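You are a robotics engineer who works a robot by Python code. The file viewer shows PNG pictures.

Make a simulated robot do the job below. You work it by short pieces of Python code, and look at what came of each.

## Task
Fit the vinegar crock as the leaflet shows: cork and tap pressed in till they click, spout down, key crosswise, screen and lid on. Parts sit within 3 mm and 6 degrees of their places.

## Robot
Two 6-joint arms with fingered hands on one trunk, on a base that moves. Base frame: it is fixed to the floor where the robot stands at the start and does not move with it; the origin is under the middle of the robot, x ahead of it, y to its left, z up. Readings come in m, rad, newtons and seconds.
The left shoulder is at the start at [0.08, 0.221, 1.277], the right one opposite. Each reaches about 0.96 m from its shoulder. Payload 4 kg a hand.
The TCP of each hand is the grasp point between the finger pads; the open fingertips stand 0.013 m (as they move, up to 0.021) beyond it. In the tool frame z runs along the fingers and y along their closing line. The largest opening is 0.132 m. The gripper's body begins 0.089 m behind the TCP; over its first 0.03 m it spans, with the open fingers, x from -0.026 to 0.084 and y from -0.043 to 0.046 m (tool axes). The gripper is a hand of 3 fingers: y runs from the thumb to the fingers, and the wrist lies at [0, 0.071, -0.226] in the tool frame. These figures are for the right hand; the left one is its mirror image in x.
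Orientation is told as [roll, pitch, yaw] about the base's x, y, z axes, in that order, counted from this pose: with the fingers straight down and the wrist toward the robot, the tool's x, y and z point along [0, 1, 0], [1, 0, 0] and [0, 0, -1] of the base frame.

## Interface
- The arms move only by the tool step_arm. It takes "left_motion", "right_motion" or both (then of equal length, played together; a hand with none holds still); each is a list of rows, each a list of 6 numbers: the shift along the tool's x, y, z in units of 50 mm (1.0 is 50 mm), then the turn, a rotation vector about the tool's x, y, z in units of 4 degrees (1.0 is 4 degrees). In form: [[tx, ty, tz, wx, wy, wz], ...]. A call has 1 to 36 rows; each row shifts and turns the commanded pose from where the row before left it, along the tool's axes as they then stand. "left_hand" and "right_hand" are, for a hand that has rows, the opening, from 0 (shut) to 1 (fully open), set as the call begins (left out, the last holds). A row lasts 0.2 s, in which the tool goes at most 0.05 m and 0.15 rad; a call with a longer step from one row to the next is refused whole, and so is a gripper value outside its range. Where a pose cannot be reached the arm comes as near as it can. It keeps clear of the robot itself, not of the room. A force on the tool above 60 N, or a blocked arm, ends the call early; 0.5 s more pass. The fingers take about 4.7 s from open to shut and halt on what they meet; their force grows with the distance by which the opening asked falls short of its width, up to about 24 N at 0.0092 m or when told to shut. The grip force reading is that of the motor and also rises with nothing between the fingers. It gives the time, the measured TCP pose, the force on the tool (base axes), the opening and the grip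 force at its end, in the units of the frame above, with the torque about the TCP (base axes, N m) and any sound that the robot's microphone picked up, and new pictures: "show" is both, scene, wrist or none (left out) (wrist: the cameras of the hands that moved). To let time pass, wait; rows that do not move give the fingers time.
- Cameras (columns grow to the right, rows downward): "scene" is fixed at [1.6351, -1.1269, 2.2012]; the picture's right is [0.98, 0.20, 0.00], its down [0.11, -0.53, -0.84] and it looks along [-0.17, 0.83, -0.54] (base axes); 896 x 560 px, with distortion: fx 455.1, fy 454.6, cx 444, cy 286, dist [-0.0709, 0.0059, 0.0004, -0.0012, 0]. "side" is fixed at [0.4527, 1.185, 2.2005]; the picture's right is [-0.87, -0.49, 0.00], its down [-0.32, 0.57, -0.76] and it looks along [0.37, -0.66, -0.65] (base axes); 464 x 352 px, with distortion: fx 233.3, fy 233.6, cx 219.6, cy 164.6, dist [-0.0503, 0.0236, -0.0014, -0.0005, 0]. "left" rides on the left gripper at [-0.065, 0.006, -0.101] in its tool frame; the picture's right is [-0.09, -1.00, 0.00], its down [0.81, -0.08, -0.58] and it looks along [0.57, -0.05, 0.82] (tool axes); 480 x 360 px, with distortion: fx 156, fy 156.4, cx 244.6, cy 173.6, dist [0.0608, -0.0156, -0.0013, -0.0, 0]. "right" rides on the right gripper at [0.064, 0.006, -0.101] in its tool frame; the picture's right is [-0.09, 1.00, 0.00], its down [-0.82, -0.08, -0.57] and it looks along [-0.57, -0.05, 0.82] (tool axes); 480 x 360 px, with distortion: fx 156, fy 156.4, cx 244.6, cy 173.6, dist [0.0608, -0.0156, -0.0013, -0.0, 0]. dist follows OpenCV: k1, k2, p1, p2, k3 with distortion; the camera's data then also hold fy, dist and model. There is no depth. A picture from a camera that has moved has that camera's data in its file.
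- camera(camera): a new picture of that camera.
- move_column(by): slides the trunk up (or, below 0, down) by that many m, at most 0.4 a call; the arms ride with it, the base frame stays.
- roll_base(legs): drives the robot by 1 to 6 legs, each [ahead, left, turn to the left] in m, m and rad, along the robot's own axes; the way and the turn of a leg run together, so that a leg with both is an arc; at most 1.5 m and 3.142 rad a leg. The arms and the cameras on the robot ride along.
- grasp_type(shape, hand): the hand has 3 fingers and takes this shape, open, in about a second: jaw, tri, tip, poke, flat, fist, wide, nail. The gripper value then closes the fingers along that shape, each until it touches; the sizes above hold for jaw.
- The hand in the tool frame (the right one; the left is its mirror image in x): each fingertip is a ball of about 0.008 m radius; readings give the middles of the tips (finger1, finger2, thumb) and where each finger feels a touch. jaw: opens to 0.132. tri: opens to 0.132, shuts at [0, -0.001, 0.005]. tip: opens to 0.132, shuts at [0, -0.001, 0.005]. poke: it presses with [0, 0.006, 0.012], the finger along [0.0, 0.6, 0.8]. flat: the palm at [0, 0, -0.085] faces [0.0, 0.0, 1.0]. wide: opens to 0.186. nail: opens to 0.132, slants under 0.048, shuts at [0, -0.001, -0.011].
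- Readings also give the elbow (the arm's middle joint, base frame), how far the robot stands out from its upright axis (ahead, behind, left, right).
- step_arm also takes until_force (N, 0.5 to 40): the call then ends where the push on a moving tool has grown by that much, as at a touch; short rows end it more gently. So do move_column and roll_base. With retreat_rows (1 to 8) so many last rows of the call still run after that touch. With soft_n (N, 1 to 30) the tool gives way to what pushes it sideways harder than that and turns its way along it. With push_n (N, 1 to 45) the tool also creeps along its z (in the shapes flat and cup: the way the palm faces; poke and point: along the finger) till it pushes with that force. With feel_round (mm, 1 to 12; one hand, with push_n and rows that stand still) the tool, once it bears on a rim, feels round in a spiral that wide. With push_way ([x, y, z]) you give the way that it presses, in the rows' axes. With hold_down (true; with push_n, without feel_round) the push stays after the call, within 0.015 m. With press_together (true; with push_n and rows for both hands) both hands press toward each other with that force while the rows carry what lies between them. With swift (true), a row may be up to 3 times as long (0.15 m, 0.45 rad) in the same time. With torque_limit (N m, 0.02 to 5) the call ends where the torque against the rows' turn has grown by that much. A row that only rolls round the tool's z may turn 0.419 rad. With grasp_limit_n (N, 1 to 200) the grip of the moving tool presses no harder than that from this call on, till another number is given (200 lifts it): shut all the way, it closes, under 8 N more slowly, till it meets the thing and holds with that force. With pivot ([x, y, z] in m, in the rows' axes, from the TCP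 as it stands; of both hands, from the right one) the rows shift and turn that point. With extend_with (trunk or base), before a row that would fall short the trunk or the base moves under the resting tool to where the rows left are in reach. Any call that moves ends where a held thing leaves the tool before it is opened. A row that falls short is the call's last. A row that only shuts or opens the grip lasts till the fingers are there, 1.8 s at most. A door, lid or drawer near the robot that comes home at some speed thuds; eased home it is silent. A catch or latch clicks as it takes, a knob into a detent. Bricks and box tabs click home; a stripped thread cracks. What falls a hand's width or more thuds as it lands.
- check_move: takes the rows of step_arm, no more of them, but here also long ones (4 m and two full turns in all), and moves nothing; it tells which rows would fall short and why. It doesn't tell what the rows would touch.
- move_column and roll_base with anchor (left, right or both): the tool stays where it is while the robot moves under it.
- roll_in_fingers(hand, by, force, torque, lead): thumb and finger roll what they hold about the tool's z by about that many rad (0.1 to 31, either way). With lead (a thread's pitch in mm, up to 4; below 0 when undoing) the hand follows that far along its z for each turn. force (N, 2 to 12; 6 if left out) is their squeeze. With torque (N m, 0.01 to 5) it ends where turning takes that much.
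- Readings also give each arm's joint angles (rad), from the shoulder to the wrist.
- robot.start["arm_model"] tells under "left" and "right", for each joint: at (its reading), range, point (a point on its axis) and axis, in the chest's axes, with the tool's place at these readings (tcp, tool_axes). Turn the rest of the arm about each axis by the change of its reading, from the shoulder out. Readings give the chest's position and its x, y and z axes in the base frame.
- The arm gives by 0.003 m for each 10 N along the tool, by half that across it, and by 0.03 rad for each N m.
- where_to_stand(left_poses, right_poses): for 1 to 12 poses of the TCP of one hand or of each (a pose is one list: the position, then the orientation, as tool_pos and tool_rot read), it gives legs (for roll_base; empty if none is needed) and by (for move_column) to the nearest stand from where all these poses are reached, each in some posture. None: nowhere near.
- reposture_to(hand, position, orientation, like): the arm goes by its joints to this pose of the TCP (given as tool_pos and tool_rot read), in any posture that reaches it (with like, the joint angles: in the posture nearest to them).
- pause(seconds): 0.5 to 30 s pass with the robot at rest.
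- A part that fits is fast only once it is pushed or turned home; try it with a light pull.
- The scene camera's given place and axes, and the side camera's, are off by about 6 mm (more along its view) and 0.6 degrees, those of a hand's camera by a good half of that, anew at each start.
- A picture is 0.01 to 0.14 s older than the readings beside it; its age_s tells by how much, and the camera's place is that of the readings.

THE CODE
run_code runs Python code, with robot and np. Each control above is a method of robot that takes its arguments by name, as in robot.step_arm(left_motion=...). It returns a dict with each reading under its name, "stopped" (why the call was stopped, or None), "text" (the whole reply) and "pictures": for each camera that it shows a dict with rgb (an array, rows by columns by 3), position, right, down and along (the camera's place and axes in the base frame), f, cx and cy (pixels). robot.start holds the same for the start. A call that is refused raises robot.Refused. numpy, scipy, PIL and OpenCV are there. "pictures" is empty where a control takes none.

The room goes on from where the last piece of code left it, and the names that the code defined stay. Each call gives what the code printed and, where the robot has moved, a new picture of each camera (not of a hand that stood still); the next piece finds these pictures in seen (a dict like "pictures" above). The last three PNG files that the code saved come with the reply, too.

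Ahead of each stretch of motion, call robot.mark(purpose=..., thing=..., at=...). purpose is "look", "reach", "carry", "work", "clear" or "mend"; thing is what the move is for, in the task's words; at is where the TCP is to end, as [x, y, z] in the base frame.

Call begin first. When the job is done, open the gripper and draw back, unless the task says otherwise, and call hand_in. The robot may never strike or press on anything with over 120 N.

Request:
begin()

```text
The code runs in /workdir/runs/start0.
time_s: 0.0
left_tool_pos: [0.5317, 0.6865, 0.8877]
left_tool_rot: [0.373, -0.34, -0.067]
left_ft_force: [-0.7, -0.1, 0.3]
left_ft_torque: [0.01, 0.03, -0.01]
left_gripper_width: 0.1317
left_finger_force: 0.0
left_shape: jaw
left_fingertips: [[-0.0118, 0.074, 0.0044], [0.0118, 0.0743, 0.0055], [0.0004, -0.0751, 0.0036]]
left_joint angles: [0.716, 0.649, 0.0, 1.356, -0.531, -2.012, -0.82]
left_elbow: [0.2749, 0.3902, 0.9979]
right_tool_pos: [0.2731, -0.2025, 1.3218]
right_tool_rot: [-0.002, 0.0, -0.002]
right_ft_force: [-0.6, -0.5, 0.6]
right_ft_torque: [0.0, -0.02, -0.01]
right_gripper_width: 0.1319
right_finger_force: 0.1
right_shape: jaw
right_fingertips: [[0.0125, 0.0739, 0.006], [-0.0122, 0.0743, 0.0047], [-0.0006, -0.0752, 0.0042]]
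right_joint angles: [-0.066, 1.326, 0.0, 2.26, -0.047, 2.002, 0.031]
right_elbow: [0.4538, -0.1984, 1.2236]
trunk travel left (down, up): [-0.53, 0.31]
robot x, y, heading: [-0.0003, 0.0029, 0.0]
stands out: [0.616, 0.29, 0.706, 0.296]
chest position: [0.0046, 0.0009, 1.2767]
chest axes: [[1.0, 0.0, -0.0029], [0.0, 1.0, -0.0012], [0.0029, 0.0012, 1.0]]
at 0 s; pictures: scene, right, left, side
```

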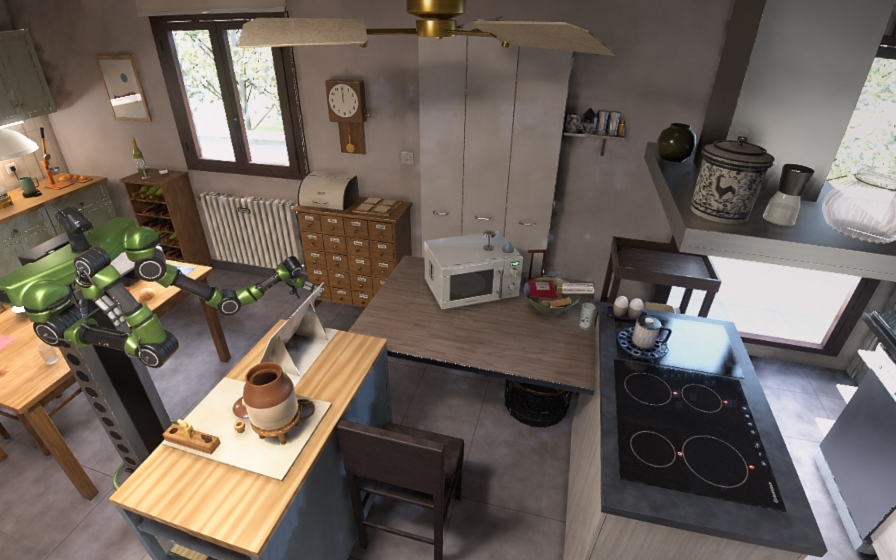

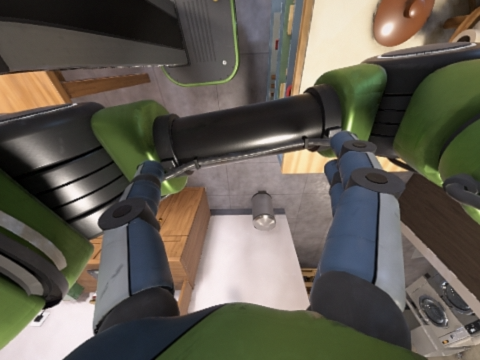

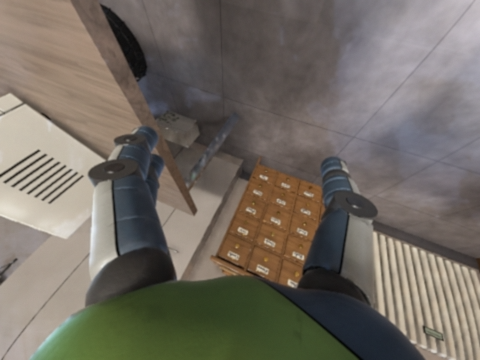

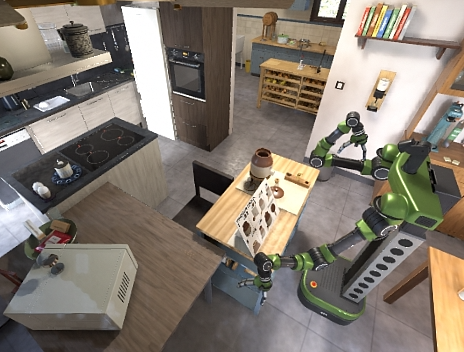

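```python
from PIL import Image
import cv2
print(robot.start.keys())
P=robot.start['pictures']
for k,v in P.items():
    print(k,{a:(b if a!='rgb' else b.shape) for a,b in v.items()})
def crop(p,box,s,name):
    im=Image.fromarray(p['rgb'] if isinstance(p,dict) else p).crop(box)
    im=im.resize((int(im.width*s),int(im.height*s)),Image.BICUBIC); im.save(name)
crop(P['scene'],(150,340,350,490),6,'a.png')
crop(P['side'],(215,135,335,275),8,'b.png')
print(robot.start['arm_model'])
```

```text
dict_keys(['stopped', 'text', 'time_s', 'left_tool_pos', 'left_tool_rot', 'left_ft_force', 'left_ft_torque', 'left_gripper_width', 'left_finger_force', 'left_shape', 'left_fingertips', 'left_joint angles', 'left_elbow', 'right_tool_pos', 'right_tool_rot', 'right_ft_force', 'right_ft_torque', 'right_gripper_width', 'right_finger_force', 'right_shape', 'right_fingertips', 'right_joint angles', 'right_elbow', 'trunk travel left (down, up)', 'robot x, y, heading', 'stands out', 'chest position', 'chest axes', 'pictures', 'arm_model'])
scene {'position': array([ 1.6351, -1.1269,  2.2012]), 'right': array([0.9804, 0.1969, 0.    ]), 'down': array([ 0.1062, -0.5288, -0.8421]), 'along': array([-0.1658,  0.8256, -0.5394]), 'f': 455.1, 'cx': 444.0, 'cy': 286.0, 'fy': 454.6, 'dist': array([-0.0709,  0.0059,  0.0004, -0.0012,  0.    ]), 'model': 'radial', 'age_s': 0.045, 'rgb': (560, 896, 3)}
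right {'position': array([ 0.2805, -0.1367,  1.4231]), 'right': array([ 0.9957, -0.0922,  0.0012]), 'down': array([-0.0761, -0.8144,  0.5753]), 'along': array([-0.0521, -0.573 , -0.8179]), 'f': 156.0, 'cx': 244.6, 'cy': 173.6, 'fy': 156.4, 'dist': array([ 0.0608, -0.0156, -0.0013, -0.    ,  0.    ]), 'model': 'radial', 'age_s': 0.033, 'rgb': (360, 480, 3)}
left {'position': array([0.5078, 0.5906, 0.9554]), 'right': array([-0.9307, -0.0248, -0.365 ]), 'down': array([-0.3133,  0.5693,  0.7601]), 'along': array([ 0.189 ,  0.8217, -0.5375]), 'f': 156.0, 'cx': 244.6, 'cy': 173.6, 'fy': 156.4, 'dist': array([ 0.0608, -0.0156, -0.0013, -0.    ,  0.    ]), 'model': 'radial', 'age_s': 0.039, 'rgb': (360, 480, 3)}
side {'position': array([0.4527, 1.185 , 2.2005]), 'right': array([-0.8738, -0.4862,  0.    ]), 'down': array([-0.3158,  0.5675, -0.7604]), 'along': array([ 0.3697, -0.6644, -0.6495]), 'f': 233.3, 'cx': 219.6, 'cy': 164.6, 'fy': 233.6, 'dist': array([-0.0503,  0.0236, -0.0014, -0.0005,  0.    ]), 'model': 'radial', 'age_s': 0.053, 'rgb': (352, 464, 3)}
{'left': {'at': [0.71558, 0.64874, 0.0, 1.35577, -0.53006, -2.01324, -0.82048], 'range': [[-1.8675, 1.8675], [-1.15192, 2.16421], [0.0, 0.0], [0.03491, 2.56563], [-2.86234, 2.86234], [-2.00713, 2.00713], [-3.00197, 3.00197]], 'point': [[0.0759, 0.2192, 0.1042], [0.0762, 0.2193, 0.0006], [0.1278, 0.264, -0.0888], [0.2709, 0.3882, -0.2745], [0.3578, 0.4638, -0.2626], [0.5168, 0.6021, -0.1642], [0.4928, 0.6235, -0.2263]], 'axis': [[-0.0029, -0.0012, 1.0], [0.6561, -0.7547, 0.001], [0.0, 0.0, 0.0], [0.6561, -0.7547, 0.001], [-0.6835, -0.5948, -0.4231], [0.7278, -0.5111, -0.4572], [0.343, -0.3061, 0.8881]], 'slides': [False, False, False, False, False, False, False], 'tcp': [0.5271, 0.6847, -0.3855], 'tool_axes': [[-0.0618, 0.936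, 0.3465], [0.9385, -0.0636, 0.3394], [0.3398, 0.3461, -0.8745]]}, 'right': {'at': [-0.06597, 1.32645, 0.0, 2.26003, -0.0466, 2.00119, 0.03107], 'range': [[-1.8675, 1.8675], [-1.15192, 2.16421], [0.0, 0.0], [0.03491, 2.56563], [-2.86234, 2.86234], [-2.00713, 2.00713], [-3.00197, 3.00197]], 'point': [[0.0759, -0.2224, 0.1037], [0.0762, -0.2223, 0.0001], [0.1852, -0.2151, -0.0268], [0.4486, -0.1977, -0.0527], [0.4355, -0.1986, 0.0624], [0.335, -0.2055, 0.272], [0.2903, -0.2054, 0.2182]], 'axis': [[0.0029, 0.0012, -1.0], [0.066, -0.9978, -0.001], [0.0, 0.0, 0.0], [0.066, -0.9978, -0.001], [-0.432, -0.0294, 0.9014], [0.0239, -0.9995, -0.0212], [-0.6391, 0.001, -0.7691]], 'slides': [False, False, False, False, False, False, False], 'tcp': [0.2654, -0.2052, 0.0461], 'tool_axes': [[0.0, 1.0, 0.0013], [1.0, 0.0, 0.0048], [0.0048, 0.0013, -1.0]]}}
at 0 s; pictures: a.png, b.png
```

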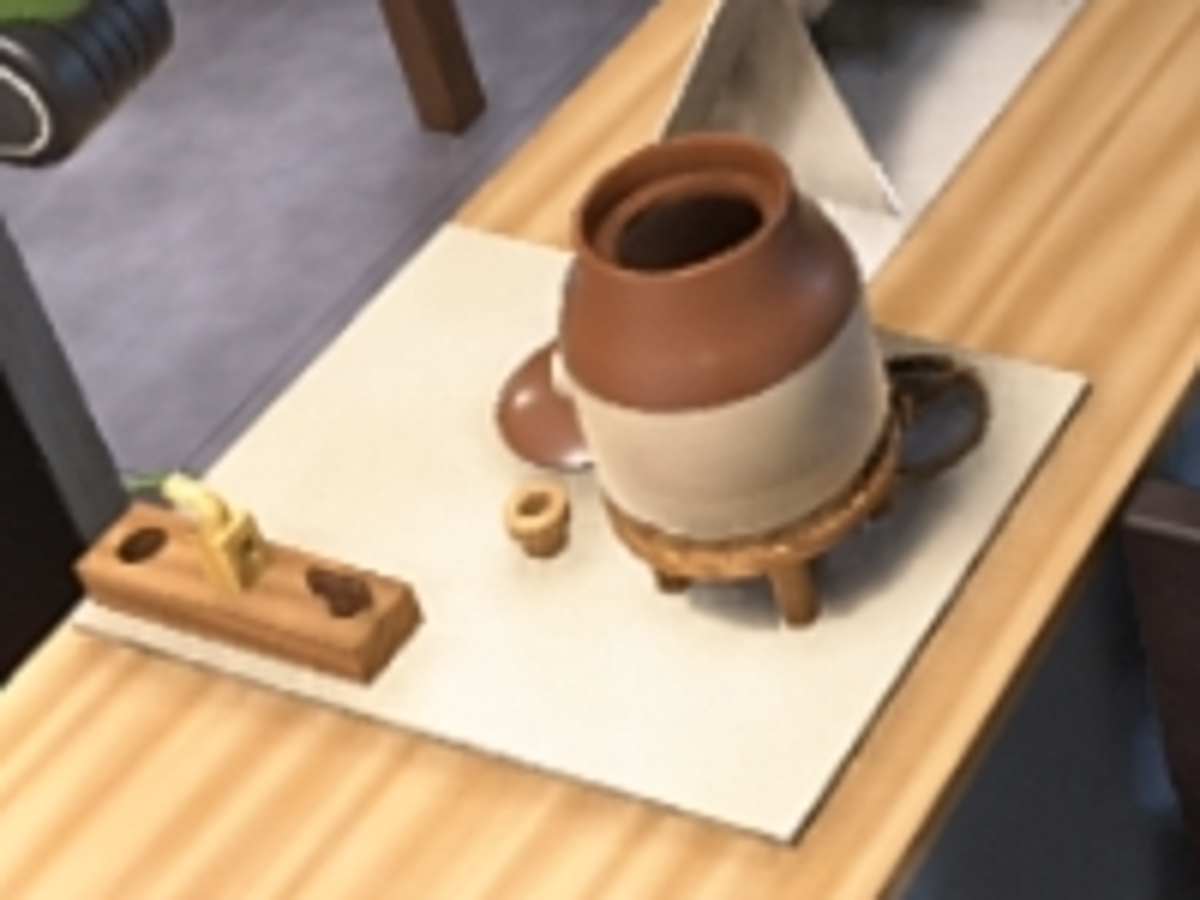

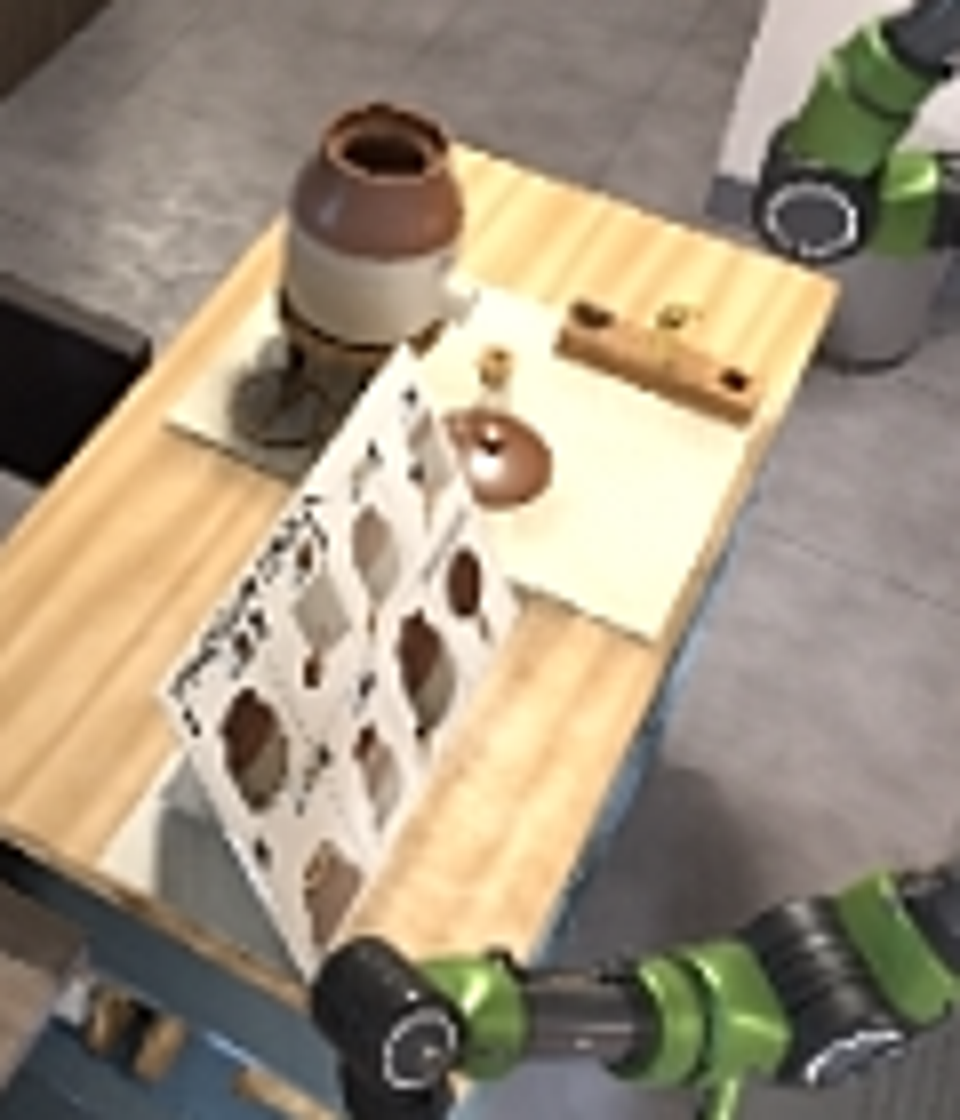

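```python
from scipy.spatial.transform import Rotation as Rot
def ray(p,u,v):
    K=np.array([[p['f'],0,p['cx']],[0,p.get('fy',p['f']),p['cy']],[0,0,1.]])
    xy=cv2.undistortPointsIter(np.array([[[u,v]]],float),K,np.array(p['dist'],float),None,None,(3,100,1e-10))[0,0]
    d=xy[0]*np.array(p['right'])+xy[1]*np.array(p['down'])+np.array(p['along'])
    return np.array(p['position']),d/np.linalg.norm(d)
def proj(p,X):
    X=np.atleast_2d(np.array(X,float))-p['position']
    c=np.stack([X@p['right'],X@p['down'],X@p['along']],1)
    K=np.array([[p['f'],0,p['cx']],[0,p.get('fy',p['f']),p['cy']],[0,0,1.]])
    return cv2.projectPoints(c,np.zeros(3),np.zeros(3),K,np.array(p['dist'],float))[0][:,0]
def tri(*obs):
    A=np.zeros((3,3));b=np.zeros(3);rs=[]
    for p,u,v in obs:
        o,d=ray(p,u,v);M=np.eye(3)-np.outer(d,d);A+=M;b+=M@o;rs.append((o,M))
    X=np.linalg.solve(A,b)
    return X.round(4),[round(float(np.linalg.norm(M@(X-o))),4) for o,M in rs]
def onz(p,u,v,z):
    o,d=ray(p,u,v);return (o+d*(z-o[2])/d[2]).round(4)
S0=P['scene'];D0=P['side']
sa=lambda x,y:(S0,150+(x+.5)/6-.5,340+(y+.5)/6-.5)
sb=lambda x,y:(D0,215+(x+.5)/8-.5,135+(y+.5)/8-.5)
print('crock top',tri(sa(682,202),sb(385,140)))
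print('cork',tri(sa(537,503),sb(495,358)))
print('mat corner near-left',tri(sa(447,224),sb(655,637)))
print('mat corner far-left',tri(sa(1088,376),sb(165,420)))
print('block hole near',tri(sa(141,545),sb(735,380)))
print('block hole far',tri(sa(339,590),sb(592,316)))
print('tap top',tri(sa(180,487),sb(695,312)))
crop(S0,(230,260,400,400),6,'a.png')
crop(S0,(90,300,400,560),4,'b.png')
```

```text
crock top (array([ 0.8363, -0.1674,  1.1542]), [0.0042, 0.0042])
cork (array([ 0.6996, -0.2013,  0.9106]), [0.0059, 0.0059])
mat corner near-left (array([0.4694, 0.0329, 0.8742]), [0.0032, 0.0032])
mat corner far-left (array([9.648e-01, 6.000e-04, 8.709e-01]), [0.0053, 0.0053])
block hole near (array([ 0.4818, -0.2856,  0.9113]), [0.005, 0.005])
block hole far (array([ 0.6307, -0.2947,  0.9232]), [0.0059, 0.0059])
tap top (array([ 0.5364, -0.2865,  0.9776]), [0.0057, 0.0057])
at 0 s; pictures: a.png, b.png
```

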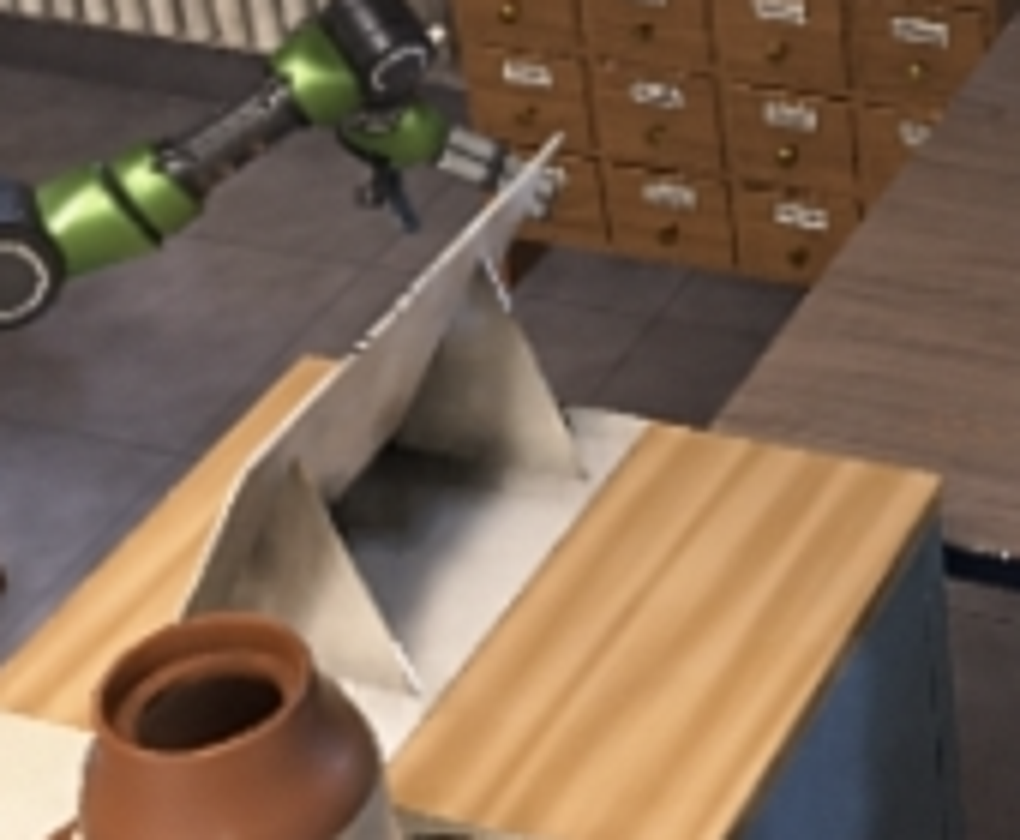

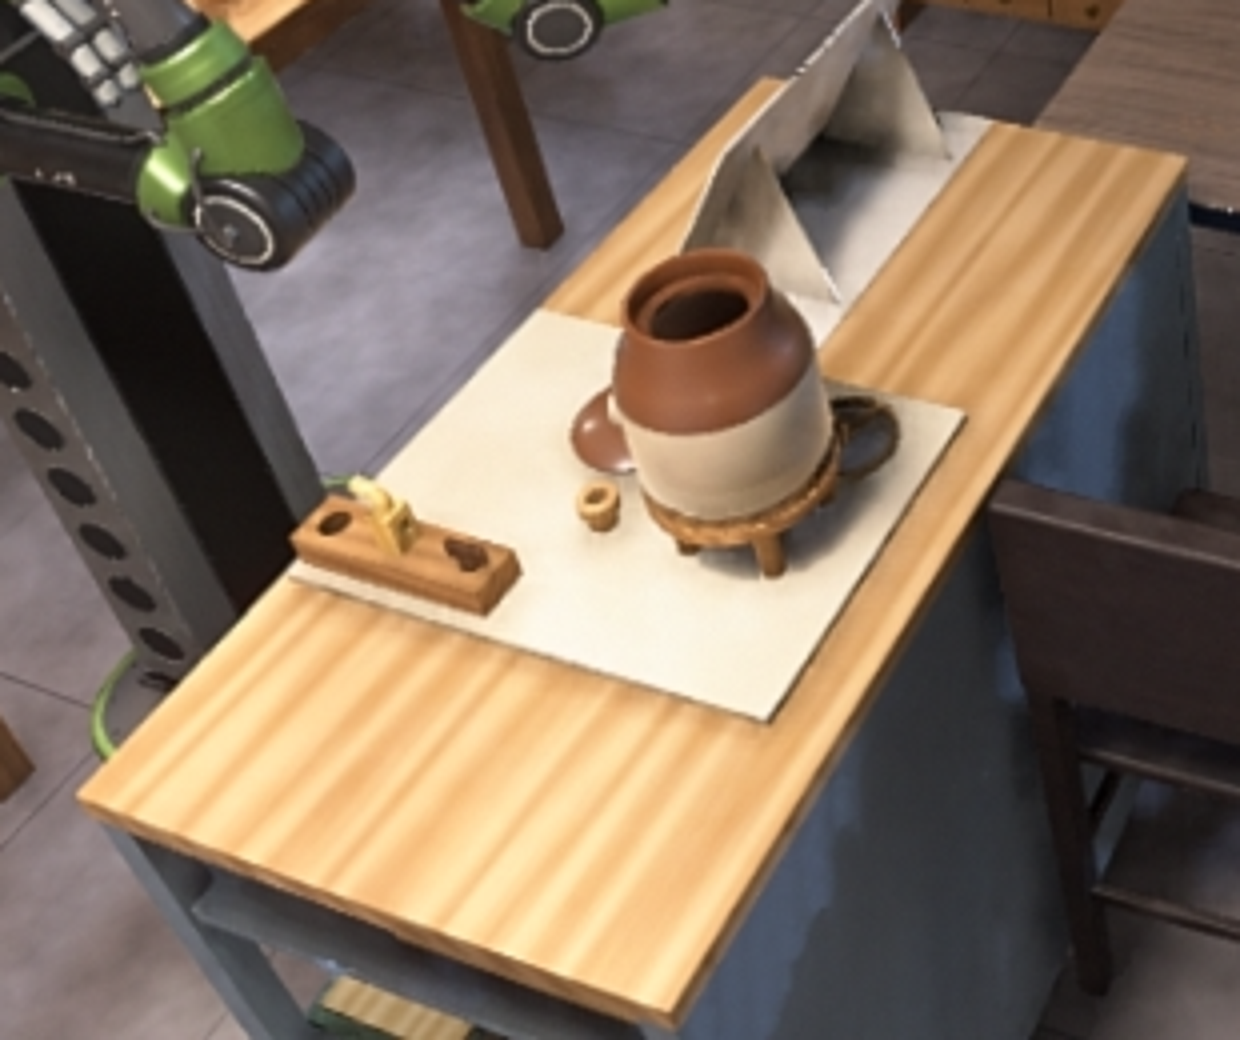

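```python
sc=lambda x,y:(S0,230+(x+.5)/6-.5,260+(y+.5)/6-.5)
TL=tri(sc(560,132),sb(160,690));TR=tri(sc(248,465),sb(405,343));print(TL,TR)
print(onz(*sb(520,605),0.872),onz(*sb(315,985),0.872))
print('island',onz(*sc(938,478),.87),onz(*sc(305,357),.87),onz(S0,90+78/4,300+795/4,.87),onz(S0,90+675/4,300+1015/4,.87))
import time
def avg(cam,n=8):
    ps=[robot.camera(camera=cam) for i in range(n)]
    p=dict(ps[-1]['pictures'][cam]); p['rgb']=np.mean([q['pictures'][cam]['rgb'].astype(float) for q in ps],0).round().astype(np.uint8)
    return p
t=time.time();r=robot.camera(camera='side');print(time.time()-t,r['text'],r.keys())
D1=avg('side');S1=avg('scene')
def rect(p,O,ex,ey,w,h,res,name=None):
    xs=np.arange(0,w,res);ys=np.arange(0,h,res)
    G=np.array(O)[None,None]+xs[None,:,None]*np.array(ex)+ys[:,None,None]*np.array(ey)
    uv=proj(p,G.reshape(-1,3)).reshape(len(ys),len(xs),2).astype(np.float32)
    im=cv2.remap(p['rgb'],uv[...,0],uv[...,1],cv2.INTER_CUBIC)
    if name: Image.fromarray(im).save(name)
    return im
un=lambda v:np.array(v,float)/np.linalg.norm(v)
BR=onz(*sb(520,605),0.872)
rect(D1,TL[0],un(TR[0]-TL[0]),un(BR-TR[0]),0.48,0.32,0.0005,'a.png')
crop(S1,(155,405,255,465),12,'b.png')
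crop(S1,(225,355,325,450),11,'c.png')
```

```text
(array([0.7608, 0.4596, 1.1183]), [0.0002, 0.0002]) (array([0.7344, 0.0471, 1.1211]), [0.0013, 0.0013])
[0.5886 0.0565 0.872 ] [0.6092 0.4786 0.872 ]
island [1.0539 0.4133 0.87  ] [0.4984 0.4574 0.87  ] [ 0.418  -0.5534  0.87  ] [ 0.9855 -0.5966  0.87  ]
1.1186273097991943 taken dict_keys(['stopped', 'text', 'taken', 'pictures'])
at 0 s; pictures: a.png, b.png, c.png
```

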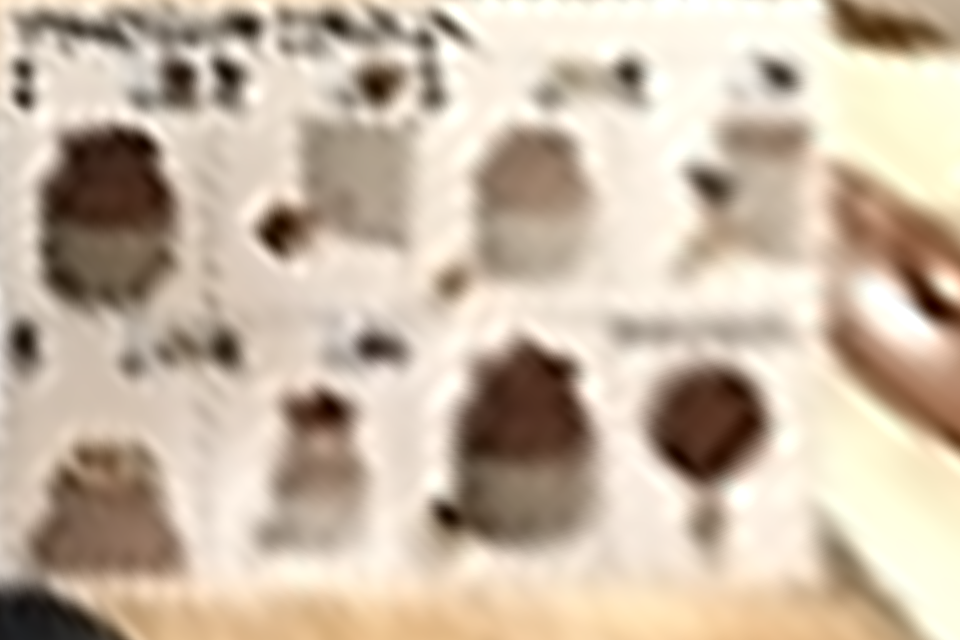

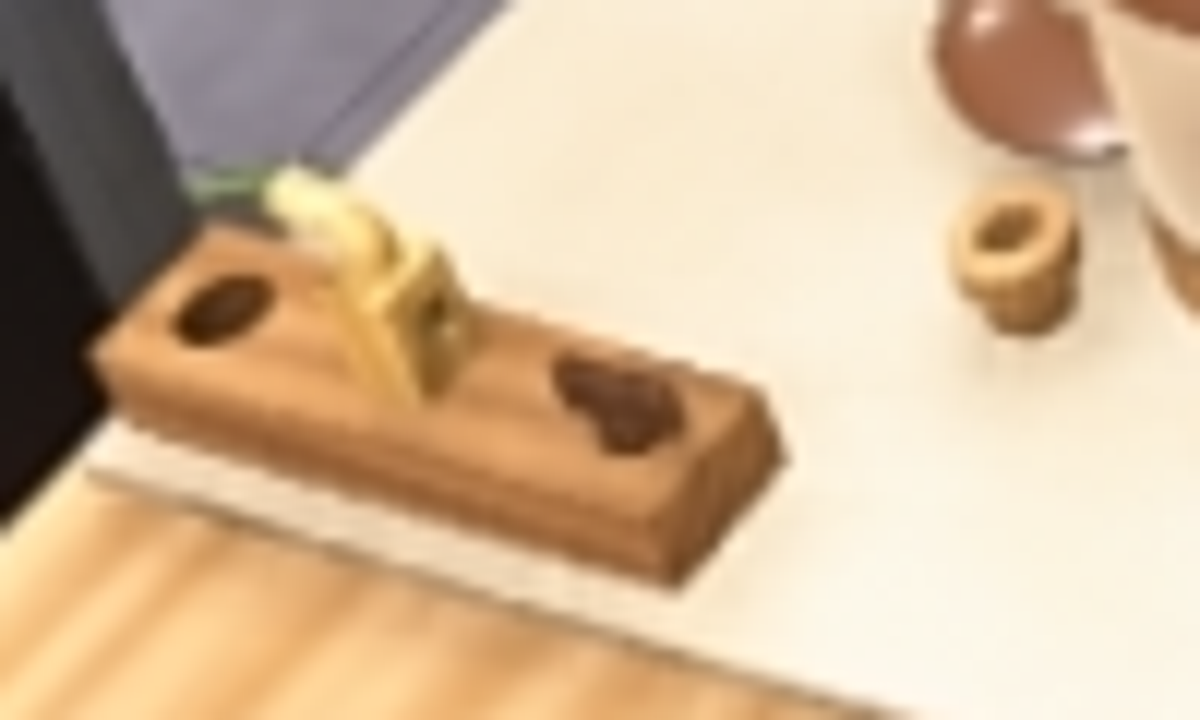

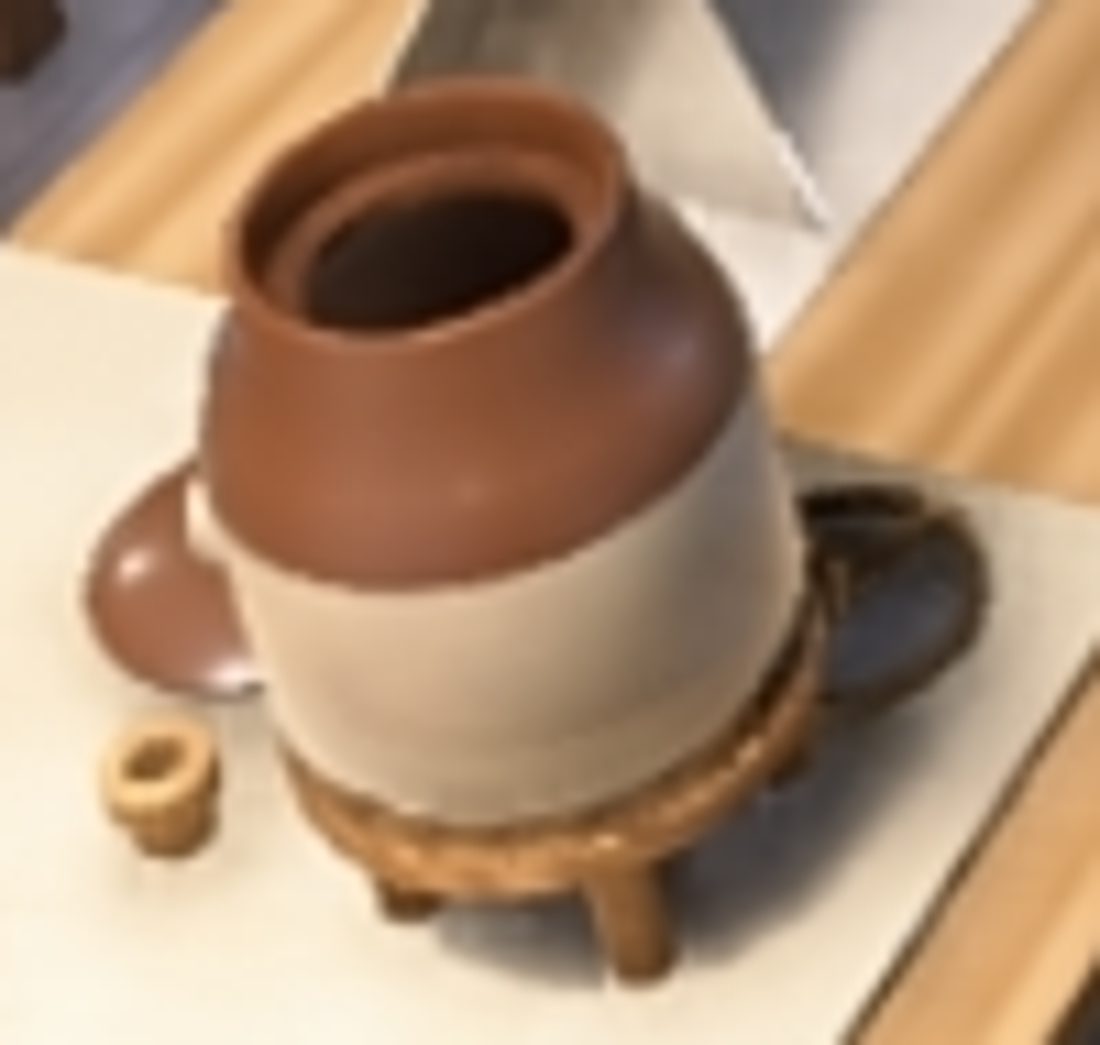

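```python
from scipy.optimize import least_squares
AM=robot.start['arm_model']
R0=np.array([[0,1,0],[1,0,0],[0,0,-1.]]).T
def e2R(e): return Rot.from_euler('xyz',e).as_matrix()@R0
def R2e(R): return Rot.from_matrix(R@R0.T).as_euler('xyz')
st=robot.start
np.set_printoptions(precision=4,suppress=True,linewidth=160)
print(e2R(st['left_tool_rot']).T)
def fk(h,q,s=None,pts=False):
    s=s or st;m=AM[h];R=np.eye(3);t=np.zeros(3);ps=[]
    C=np.array(s['chest axes']).T;c=np.array(s['chest position'])
    for i in range(7):
        a=np.array(m['axis'][i]);p=np.array(m['point'][i])
        ps.append(C@(R@p+t)+c)
        if np.linalg.norm(a)<.5: continue
        Ri=cv2.Rodrigues(un(a)*(q[i]-m['at'][i]))[0]
        t=R@(p-Ri@p)+t;R=R@Ri
    X=C@(R@np.array(m['tcp'])+t)+c;Rt=C@R@np.array(m['tool_axes']).T
    return (X,Rt,np.array(ps)) if pts else (X,Rt)
IDX=[0,1,3,4,5,6]
def ik(h,X,R,q0,s=None):
    rg=np.array(AM[h]['range'])[IDX]
    def f(x):
        q=np.zeros(7);q[IDX]=x;a,b=fk(h,q,s)
        return np.r_[a-X,0.3*Rot.from_matrix(b@R.T).as_rotvec()]
    r=least_squares(f,np.clip(np.array(q0)[IDX],rg[:,0]+1e-4,rg[:,1]-1e-4),bounds=(rg[:,0],rg[:,1]),max_nfev=60)
    q=np.zeros(7);q[IDX]=r.x;return q,np.linalg.norm(r.fun)
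def iks(h,X,R,s=None):
    out=[]
    for q4 in(-2,0,2):
      for q5 in(-1,1):
        for q6 in(-2,0,2):
            q,e=ik(h,np.array(X),R,[0,.5,0,1.2,q4,q5,q6],s)
            if e<2e-3 and not any(np.abs(q-o).max()<.05 for o in out): out.append(q)
    return out
for h in('left','right'): print(fk(h,st[h+'_joint angles'],pts=True),st[h+'_tool_pos'])
CAM={}
for h in('left','right'):
    R=e2R(st[h+'_tool_rot']);p=P[h]
    CAM[h]=(R.T@(p['position']-st[h+'_tool_pos']),R.T@np.stack([p['right'],p['down'],p['along']],1));print(CAM[h])
crop(S1,(0,190,340,400),4,'a.png');crop(D1,(220,90,464,330),4.5,'b.png')
```

```text
[[-0.0589  0.9373  0.3435]
 [ 0.9406 -0.0631  0.3335]
 [ 0.3343  0.3428 -0.8779]]
(array([0.5305, 0.6858, 0.8892]), array([[-0.0616,  0.9393,  0.3375],
       [ 0.9357, -0.0632,  0.3471],
       [ 0.3474,  0.3372, -0.875 ]]), array([[0.0808, 0.2202, 1.3804],
       [0.0808, 0.2202, 1.2768],
       [0.1321, 0.2648, 1.1872],
       [0.2747, 0.3889, 1.001 ],
       [0.3616, 0.4645, 1.0126],
       [0.5208, 0.603 , 1.1105],
       [0.4966, 0.6244, 1.0485]])) [0.5317, 0.6865, 0.8877]
(array([ 0.2703, -0.2042,  1.3221]), array([[ 0.0003,  1.    ,  0.0022],
       [ 1.    , -0.0003,  0.0003],
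       [ 0.0003,  0.0022, -1.    ]]), array([[ 0.0808, -0.2214,  1.3804],
       [ 0.0808, -0.2214,  1.2768],
       [ 0.1897, -0.2142,  1.2496],
       [ 0.453 , -0.1969,  1.2228],
       [ 0.4403, -0.1976,  1.3379],
       [ 0.3405, -0.2043,  1.5479],
       [ 0.2957, -0.2042,  1.4942]])) [0.2731, -0.2025, 1.3218]
(array([-0.0652,  0.0061, -0.1003]), array([[-0.0938,  0.8132,  0.5744],
       [-0.9956, -0.0772, -0.0533],
       [ 0.0009, -0.5769,  0.8167]]))
(array([ 0.0656,  0.0073, -0.1014]), array([[-0.0902, -0.8157, -0.5715],
       [ 0.9959, -0.0745, -0.051 ],
       [-0.001 , -0.5737,  0.819 ]]))
at 0 s; pictures: a.png, b.png
```

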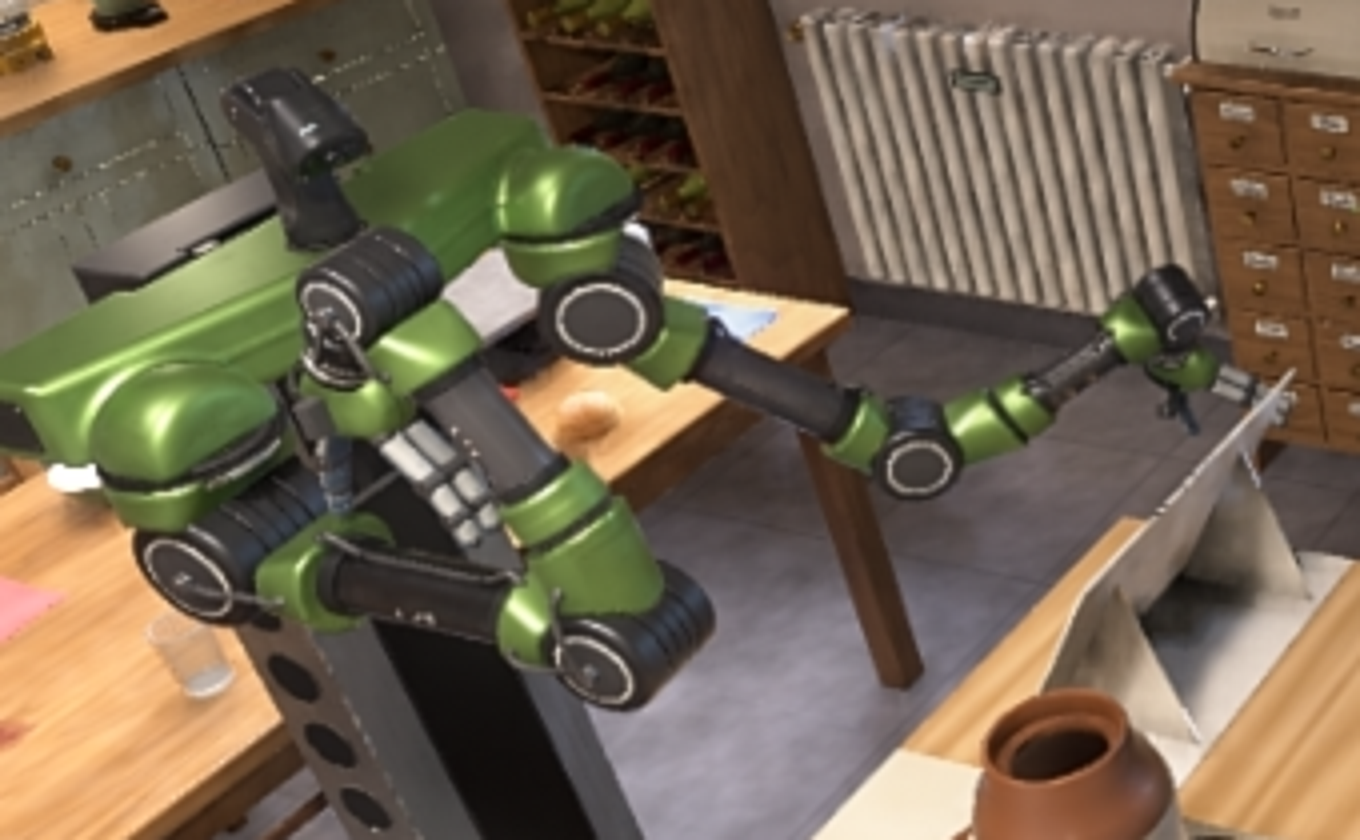

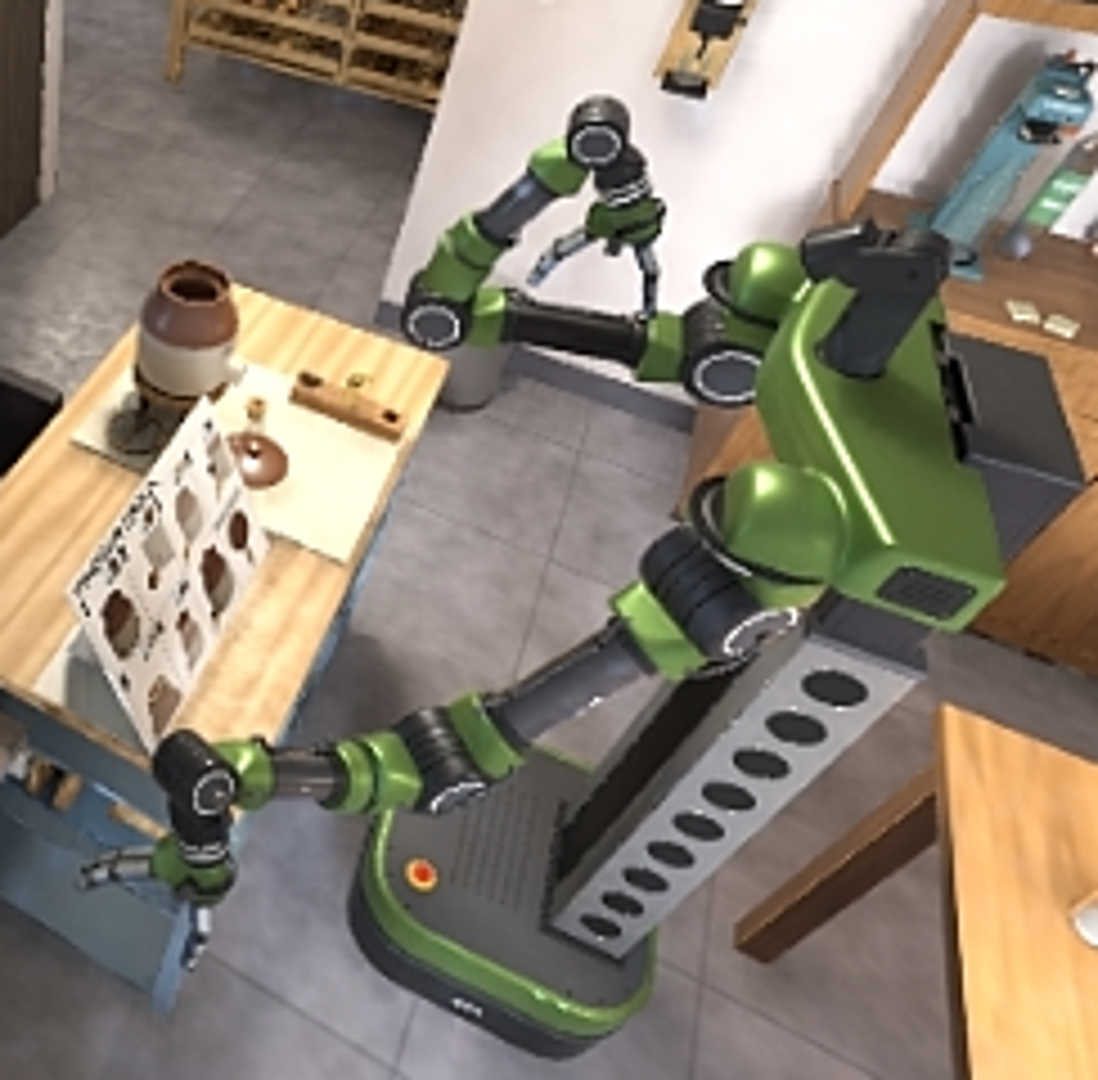

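```python
from scipy.interpolate import CubicSpline, PchipInterpolator
from scipy.spatial.transform import RotationSpline, Slerp
d2r=np.pi/180
def E(r,p,y): return e2R(np.array([r,p,y])*d2r)
def pose(h): return np.array(st[h+'_tool_pos']),e2R(st[h+'_tool_rot'])
def vcam(h,X,R):
    p=dict(P[h]);p['position']=np.array(X)+R@CAM[h][0];A=R@CAM[h][1];p['right'],p['down'],p['along']=A.T;return p
def path(h,wps,n=None,v=0.035,w=0.11,start=None):
    X0,Rs=start or pose(h)
    Xs=np.array([X0]+[a for a,b in wps]);Rr=Rot.from_matrix(np.array([Rs]+[b for a,b in wps]))
    seg=np.array([max(np.linalg.norm(Xs[i+1]-Xs[i])/v,(Rr[i].inv()*Rr[i+1]).magnitude()/w,1e-3) for i in range(len(wps))])
    T=np.r_[0,np.cumsum(seg)]
    if n is None: n=int(min(36,np.ceil(T[-1])+3))
    k=np.arange(n)+.5;sp=np.minimum(1,np.minimum(k,n-k)/3.);s=np.r_[0,np.cumsum(sp)]/sp.sum()*T[-1];s[-1]=T[-1]
    Xp=PchipInterpolator(T,Xs)(s)
    Rp=(RotationSpline(T,Rr)(s) if len(wps)>1 else Slerp(T,Rr)(s)).as_matrix()
    if len(wps)>1:
        rv=(Rr[0].inv()*Rr).as_rotvec()
        if np.linalg.norm(rv,axis=1).max()<2.6: Rp=(Rr[0]*Rot.from_rotvec(PchipInterpolator(T,rv)(s))).as_matrix()
    return list(zip(Xp,Rp))
def rows(pl):
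    return [list(np.r_[Ra.T@(Xb-Xa)/0.05,Rot.from_matrix(Ra.T@Rb).as_rotvec()/(4*d2r)]) for (Xa,Ra),(Xb,Rb) in zip(pl[:-1],pl[1:])]
def sim(h,pl,s=None,q=None,every=3):
    q=np.array(st[h+'_joint angles']) if q is None else q
    for i,(X,R) in enumerate(pl):
        q,e=ik(h,X,R,q,s)
        if i%every==0 or i==len(pl)-1 or e>.004:
            pp=fk(h,q,s,True)[2];print(i,X.round(3),'q',q[IDX].round(2),'e %.3f'%e,'elb',pp[3].round(2),'wr',pp[5].round(2))
    return q
LOG=[]
def rep(r,hs=('left','right')):
    global st
    st={**st,**r};LOG.append(r)
    print('t',r['time_s'],'stopped:',r['stopped'])
    for h in hs:
        print(h,np.array(st[h+'_tool_pos']),(np.array(st[h+'_tool_rot'])/d2r).round(1),'F',st[h+'_ft_force'],'T',st[h+'_ft_torque'],'w',st[h+'_gripper_width'],'gf',st[h+'_finger_force'],'q',st[h+'_joint angles'])
    for k in r:
        if k not in robot.start: print(' ',k,':',r[k])
    return r
def draw(p,polys,s=2,name='a.png',box=None,col=(255,0,0)):
    box=box or (0,0,p['rgb'].shape[1],p['rgb'].shape[0])
    im=Image.fromarray(p['rgb']).crop(box);im=np.array(im.resize((int(im.width*s),int(im.height*s)),Image.BICUBIC))
    for L in polys:
        uv=(proj(p,L)-box[:2]+.5)*s-.5
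        if len(uv)==1: cv2.circle(im,tuple(uv[0].round().astype(int)),3,col,1)
        else: cv2.polylines(im,[(uv*16).round().astype(np.int32)],False,col,1,cv2.LINE_AA,4)
    Image.fromarray(im).save(name)
LF=np.array([TL[0],TR[0],BR,[0.6092,0.4786,0.872],TL[0]])
XL=np.array([0.555,0.27,1.06]);RL=Rot.from_rotvec(un([0.515,0,0.857])*-25*d2r).as_matrix()@E(0,-60,-3)
print(R2e(RL)/d2r)
draw(vcam('left',XL,RL),[LF])
pl=path('left',[(np.array([0.50,0.55,1.03]),E(5,-40,-10)),(XL,RL)])
sim('left',pl);print(robot.check_move(left_motion=rows(pl))['text'])
```

```text
[-25.9661 -60.5574  -1.8734]
0 [0.532 0.686 0.888] q [ 0.72  0.65  1.34 -0.53 -2.01 -0.82] e 0.001 elb [0.28 0.39 1.  ] wr [0.52 0.6  1.11]
1 [0.53  0.683 0.893] q [ 0.72  0.65  1.37 -0.52 -2.01 -0.83] e 0.005 elb [0.27 0.39 1.  ] wr [0.52 0.6  1.11]
2 [0.525 0.673 0.91 ] q [ 0.74  0.62  1.44 -0.48 -2.01 -0.88] e 0.018 elb [0.27 0.39 0.99] wr [0.5  0.6  1.12]
3 [0.518 0.655 0.937] q [ 0.76  0.58  1.56 -0.41 -2.01 -0.93] e 0.039 elb [0.25 0.38 0.98] wr [0.48 0.6  1.13]
4 [0.511 0.633 0.968] q [ 0.78  0.53  1.68 -0.32 -2.01 -0.97] e 0.063 elb [0.24 0.38 0.97] wr [0.45 0.59 1.15]
5 [0.505 0.609 0.994] q [ 0.8   0.48  1.8  -0.22 -2.01 -0.98] e 0.084 elb [0.22 0.37 0.96] wr [0.42 0.57 1.15]
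6 [0.502 0.583 1.015] q [ 0.81  0.42  1.89 -0.11 -2.01 -0.97] e 0.101 elb [0.21 0.36 0.95] wr [0.4  0.56 1.16]
7 [0.5   0.557 1.028] q [ 0.81  0.37  1.98 -0.   -2.01 -0.94] e 0.112 elb [0.2  0.34 0.94] wr [0.38 0.54 1.15]
8 [0.5   0.529 1.035] q [ 0.81  0.31  2.05  0.1  -2.01 -0.9 ] e 0.118 elb [0.19 0.33 0.93] wr [0.37 0.52 1.15]
9 [0.502 0.499 1.041] q [ 0.79  0.26  2.11  0.2  -2.01 -0.85] e 0.121 elb [0.18 0.32 0.92] wr [0.36 0.5  1.14]
10 [0.506 0.468 1.046] q [ 0.76  0.22  2.16  0.28 -2.01 -0.79] e 0.121 elb [0.17 0.3  0.92] wr [0.36 0.48 1.14]
11 [0.511 0.435 1.05 ] q [ 0.72  0.18  2.21  0.36 -2.01 -0.72] e 0.119 elb [0.16 0.29 0.91] wr [0.36 0.46 1.14]
12 [0.518 0.401 1.054] q [ 0.67  0.15  2.25  0.43 -2.01 -0.65] e 0.115 elb [0.15 0.28 0.91] wr [0.36 0.44 1.14]
13 [0.526 0.365 1.057] q [ 0.61  0.13  2.27  0.5  -2.01 -0.58] e 0.107 elb [0.15 0.27 0.91] wr [0.36 0.42 1.14]
14 [0.536 0.328 1.059] q [ 0.54  0.13  2.29  0.55 -2.01 -0.5 ] e 0.098 elb [0.15 0.26 0.91] wr [0.37 0.39 1.14]
15 [0.546 0.296 1.06 ] q [ 0.47  0.13  2.29  0.58 -2.01 -0.44] e 0.088 elb [0.16 0.26 0.91] wr [0.39 0.37 1.14]
16 [0.553 0.277 1.06 ] q [ 0.43  0.14  2.29  0.6  -2.01 -0.4 ] e 0.081 elb [0.16 0.26 0.91] wr [0.39 0.36 1.14]
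17 [0.555 0.27  1.06 ] q [ 0.41  0.15  2.29  0.6  -2.01 -0.39] e 0.079 elb [0.16 0.26 0.91] wr [0.4  0.36 1.15]
left hand would fall short: row 1, 2, 3, 4, 5, 6, 7, 8, 9, 10 (row 1: joint 5 at its end (1 is at the shoulder); short by 0.006 m and 0.017 rad; the last pose is in reach with the trunk moved by 0.15 m; with extend_with the robot looks for a place from which the rows are in reach)
left fingertips at the last pose, as now bent (base frame): [[0.59, 0.255, 1.124], [0.6, 0.276, 1.119], [0.521, 0.268, 0.992]]
at 0 s; pictures: scene, side, a.png
```

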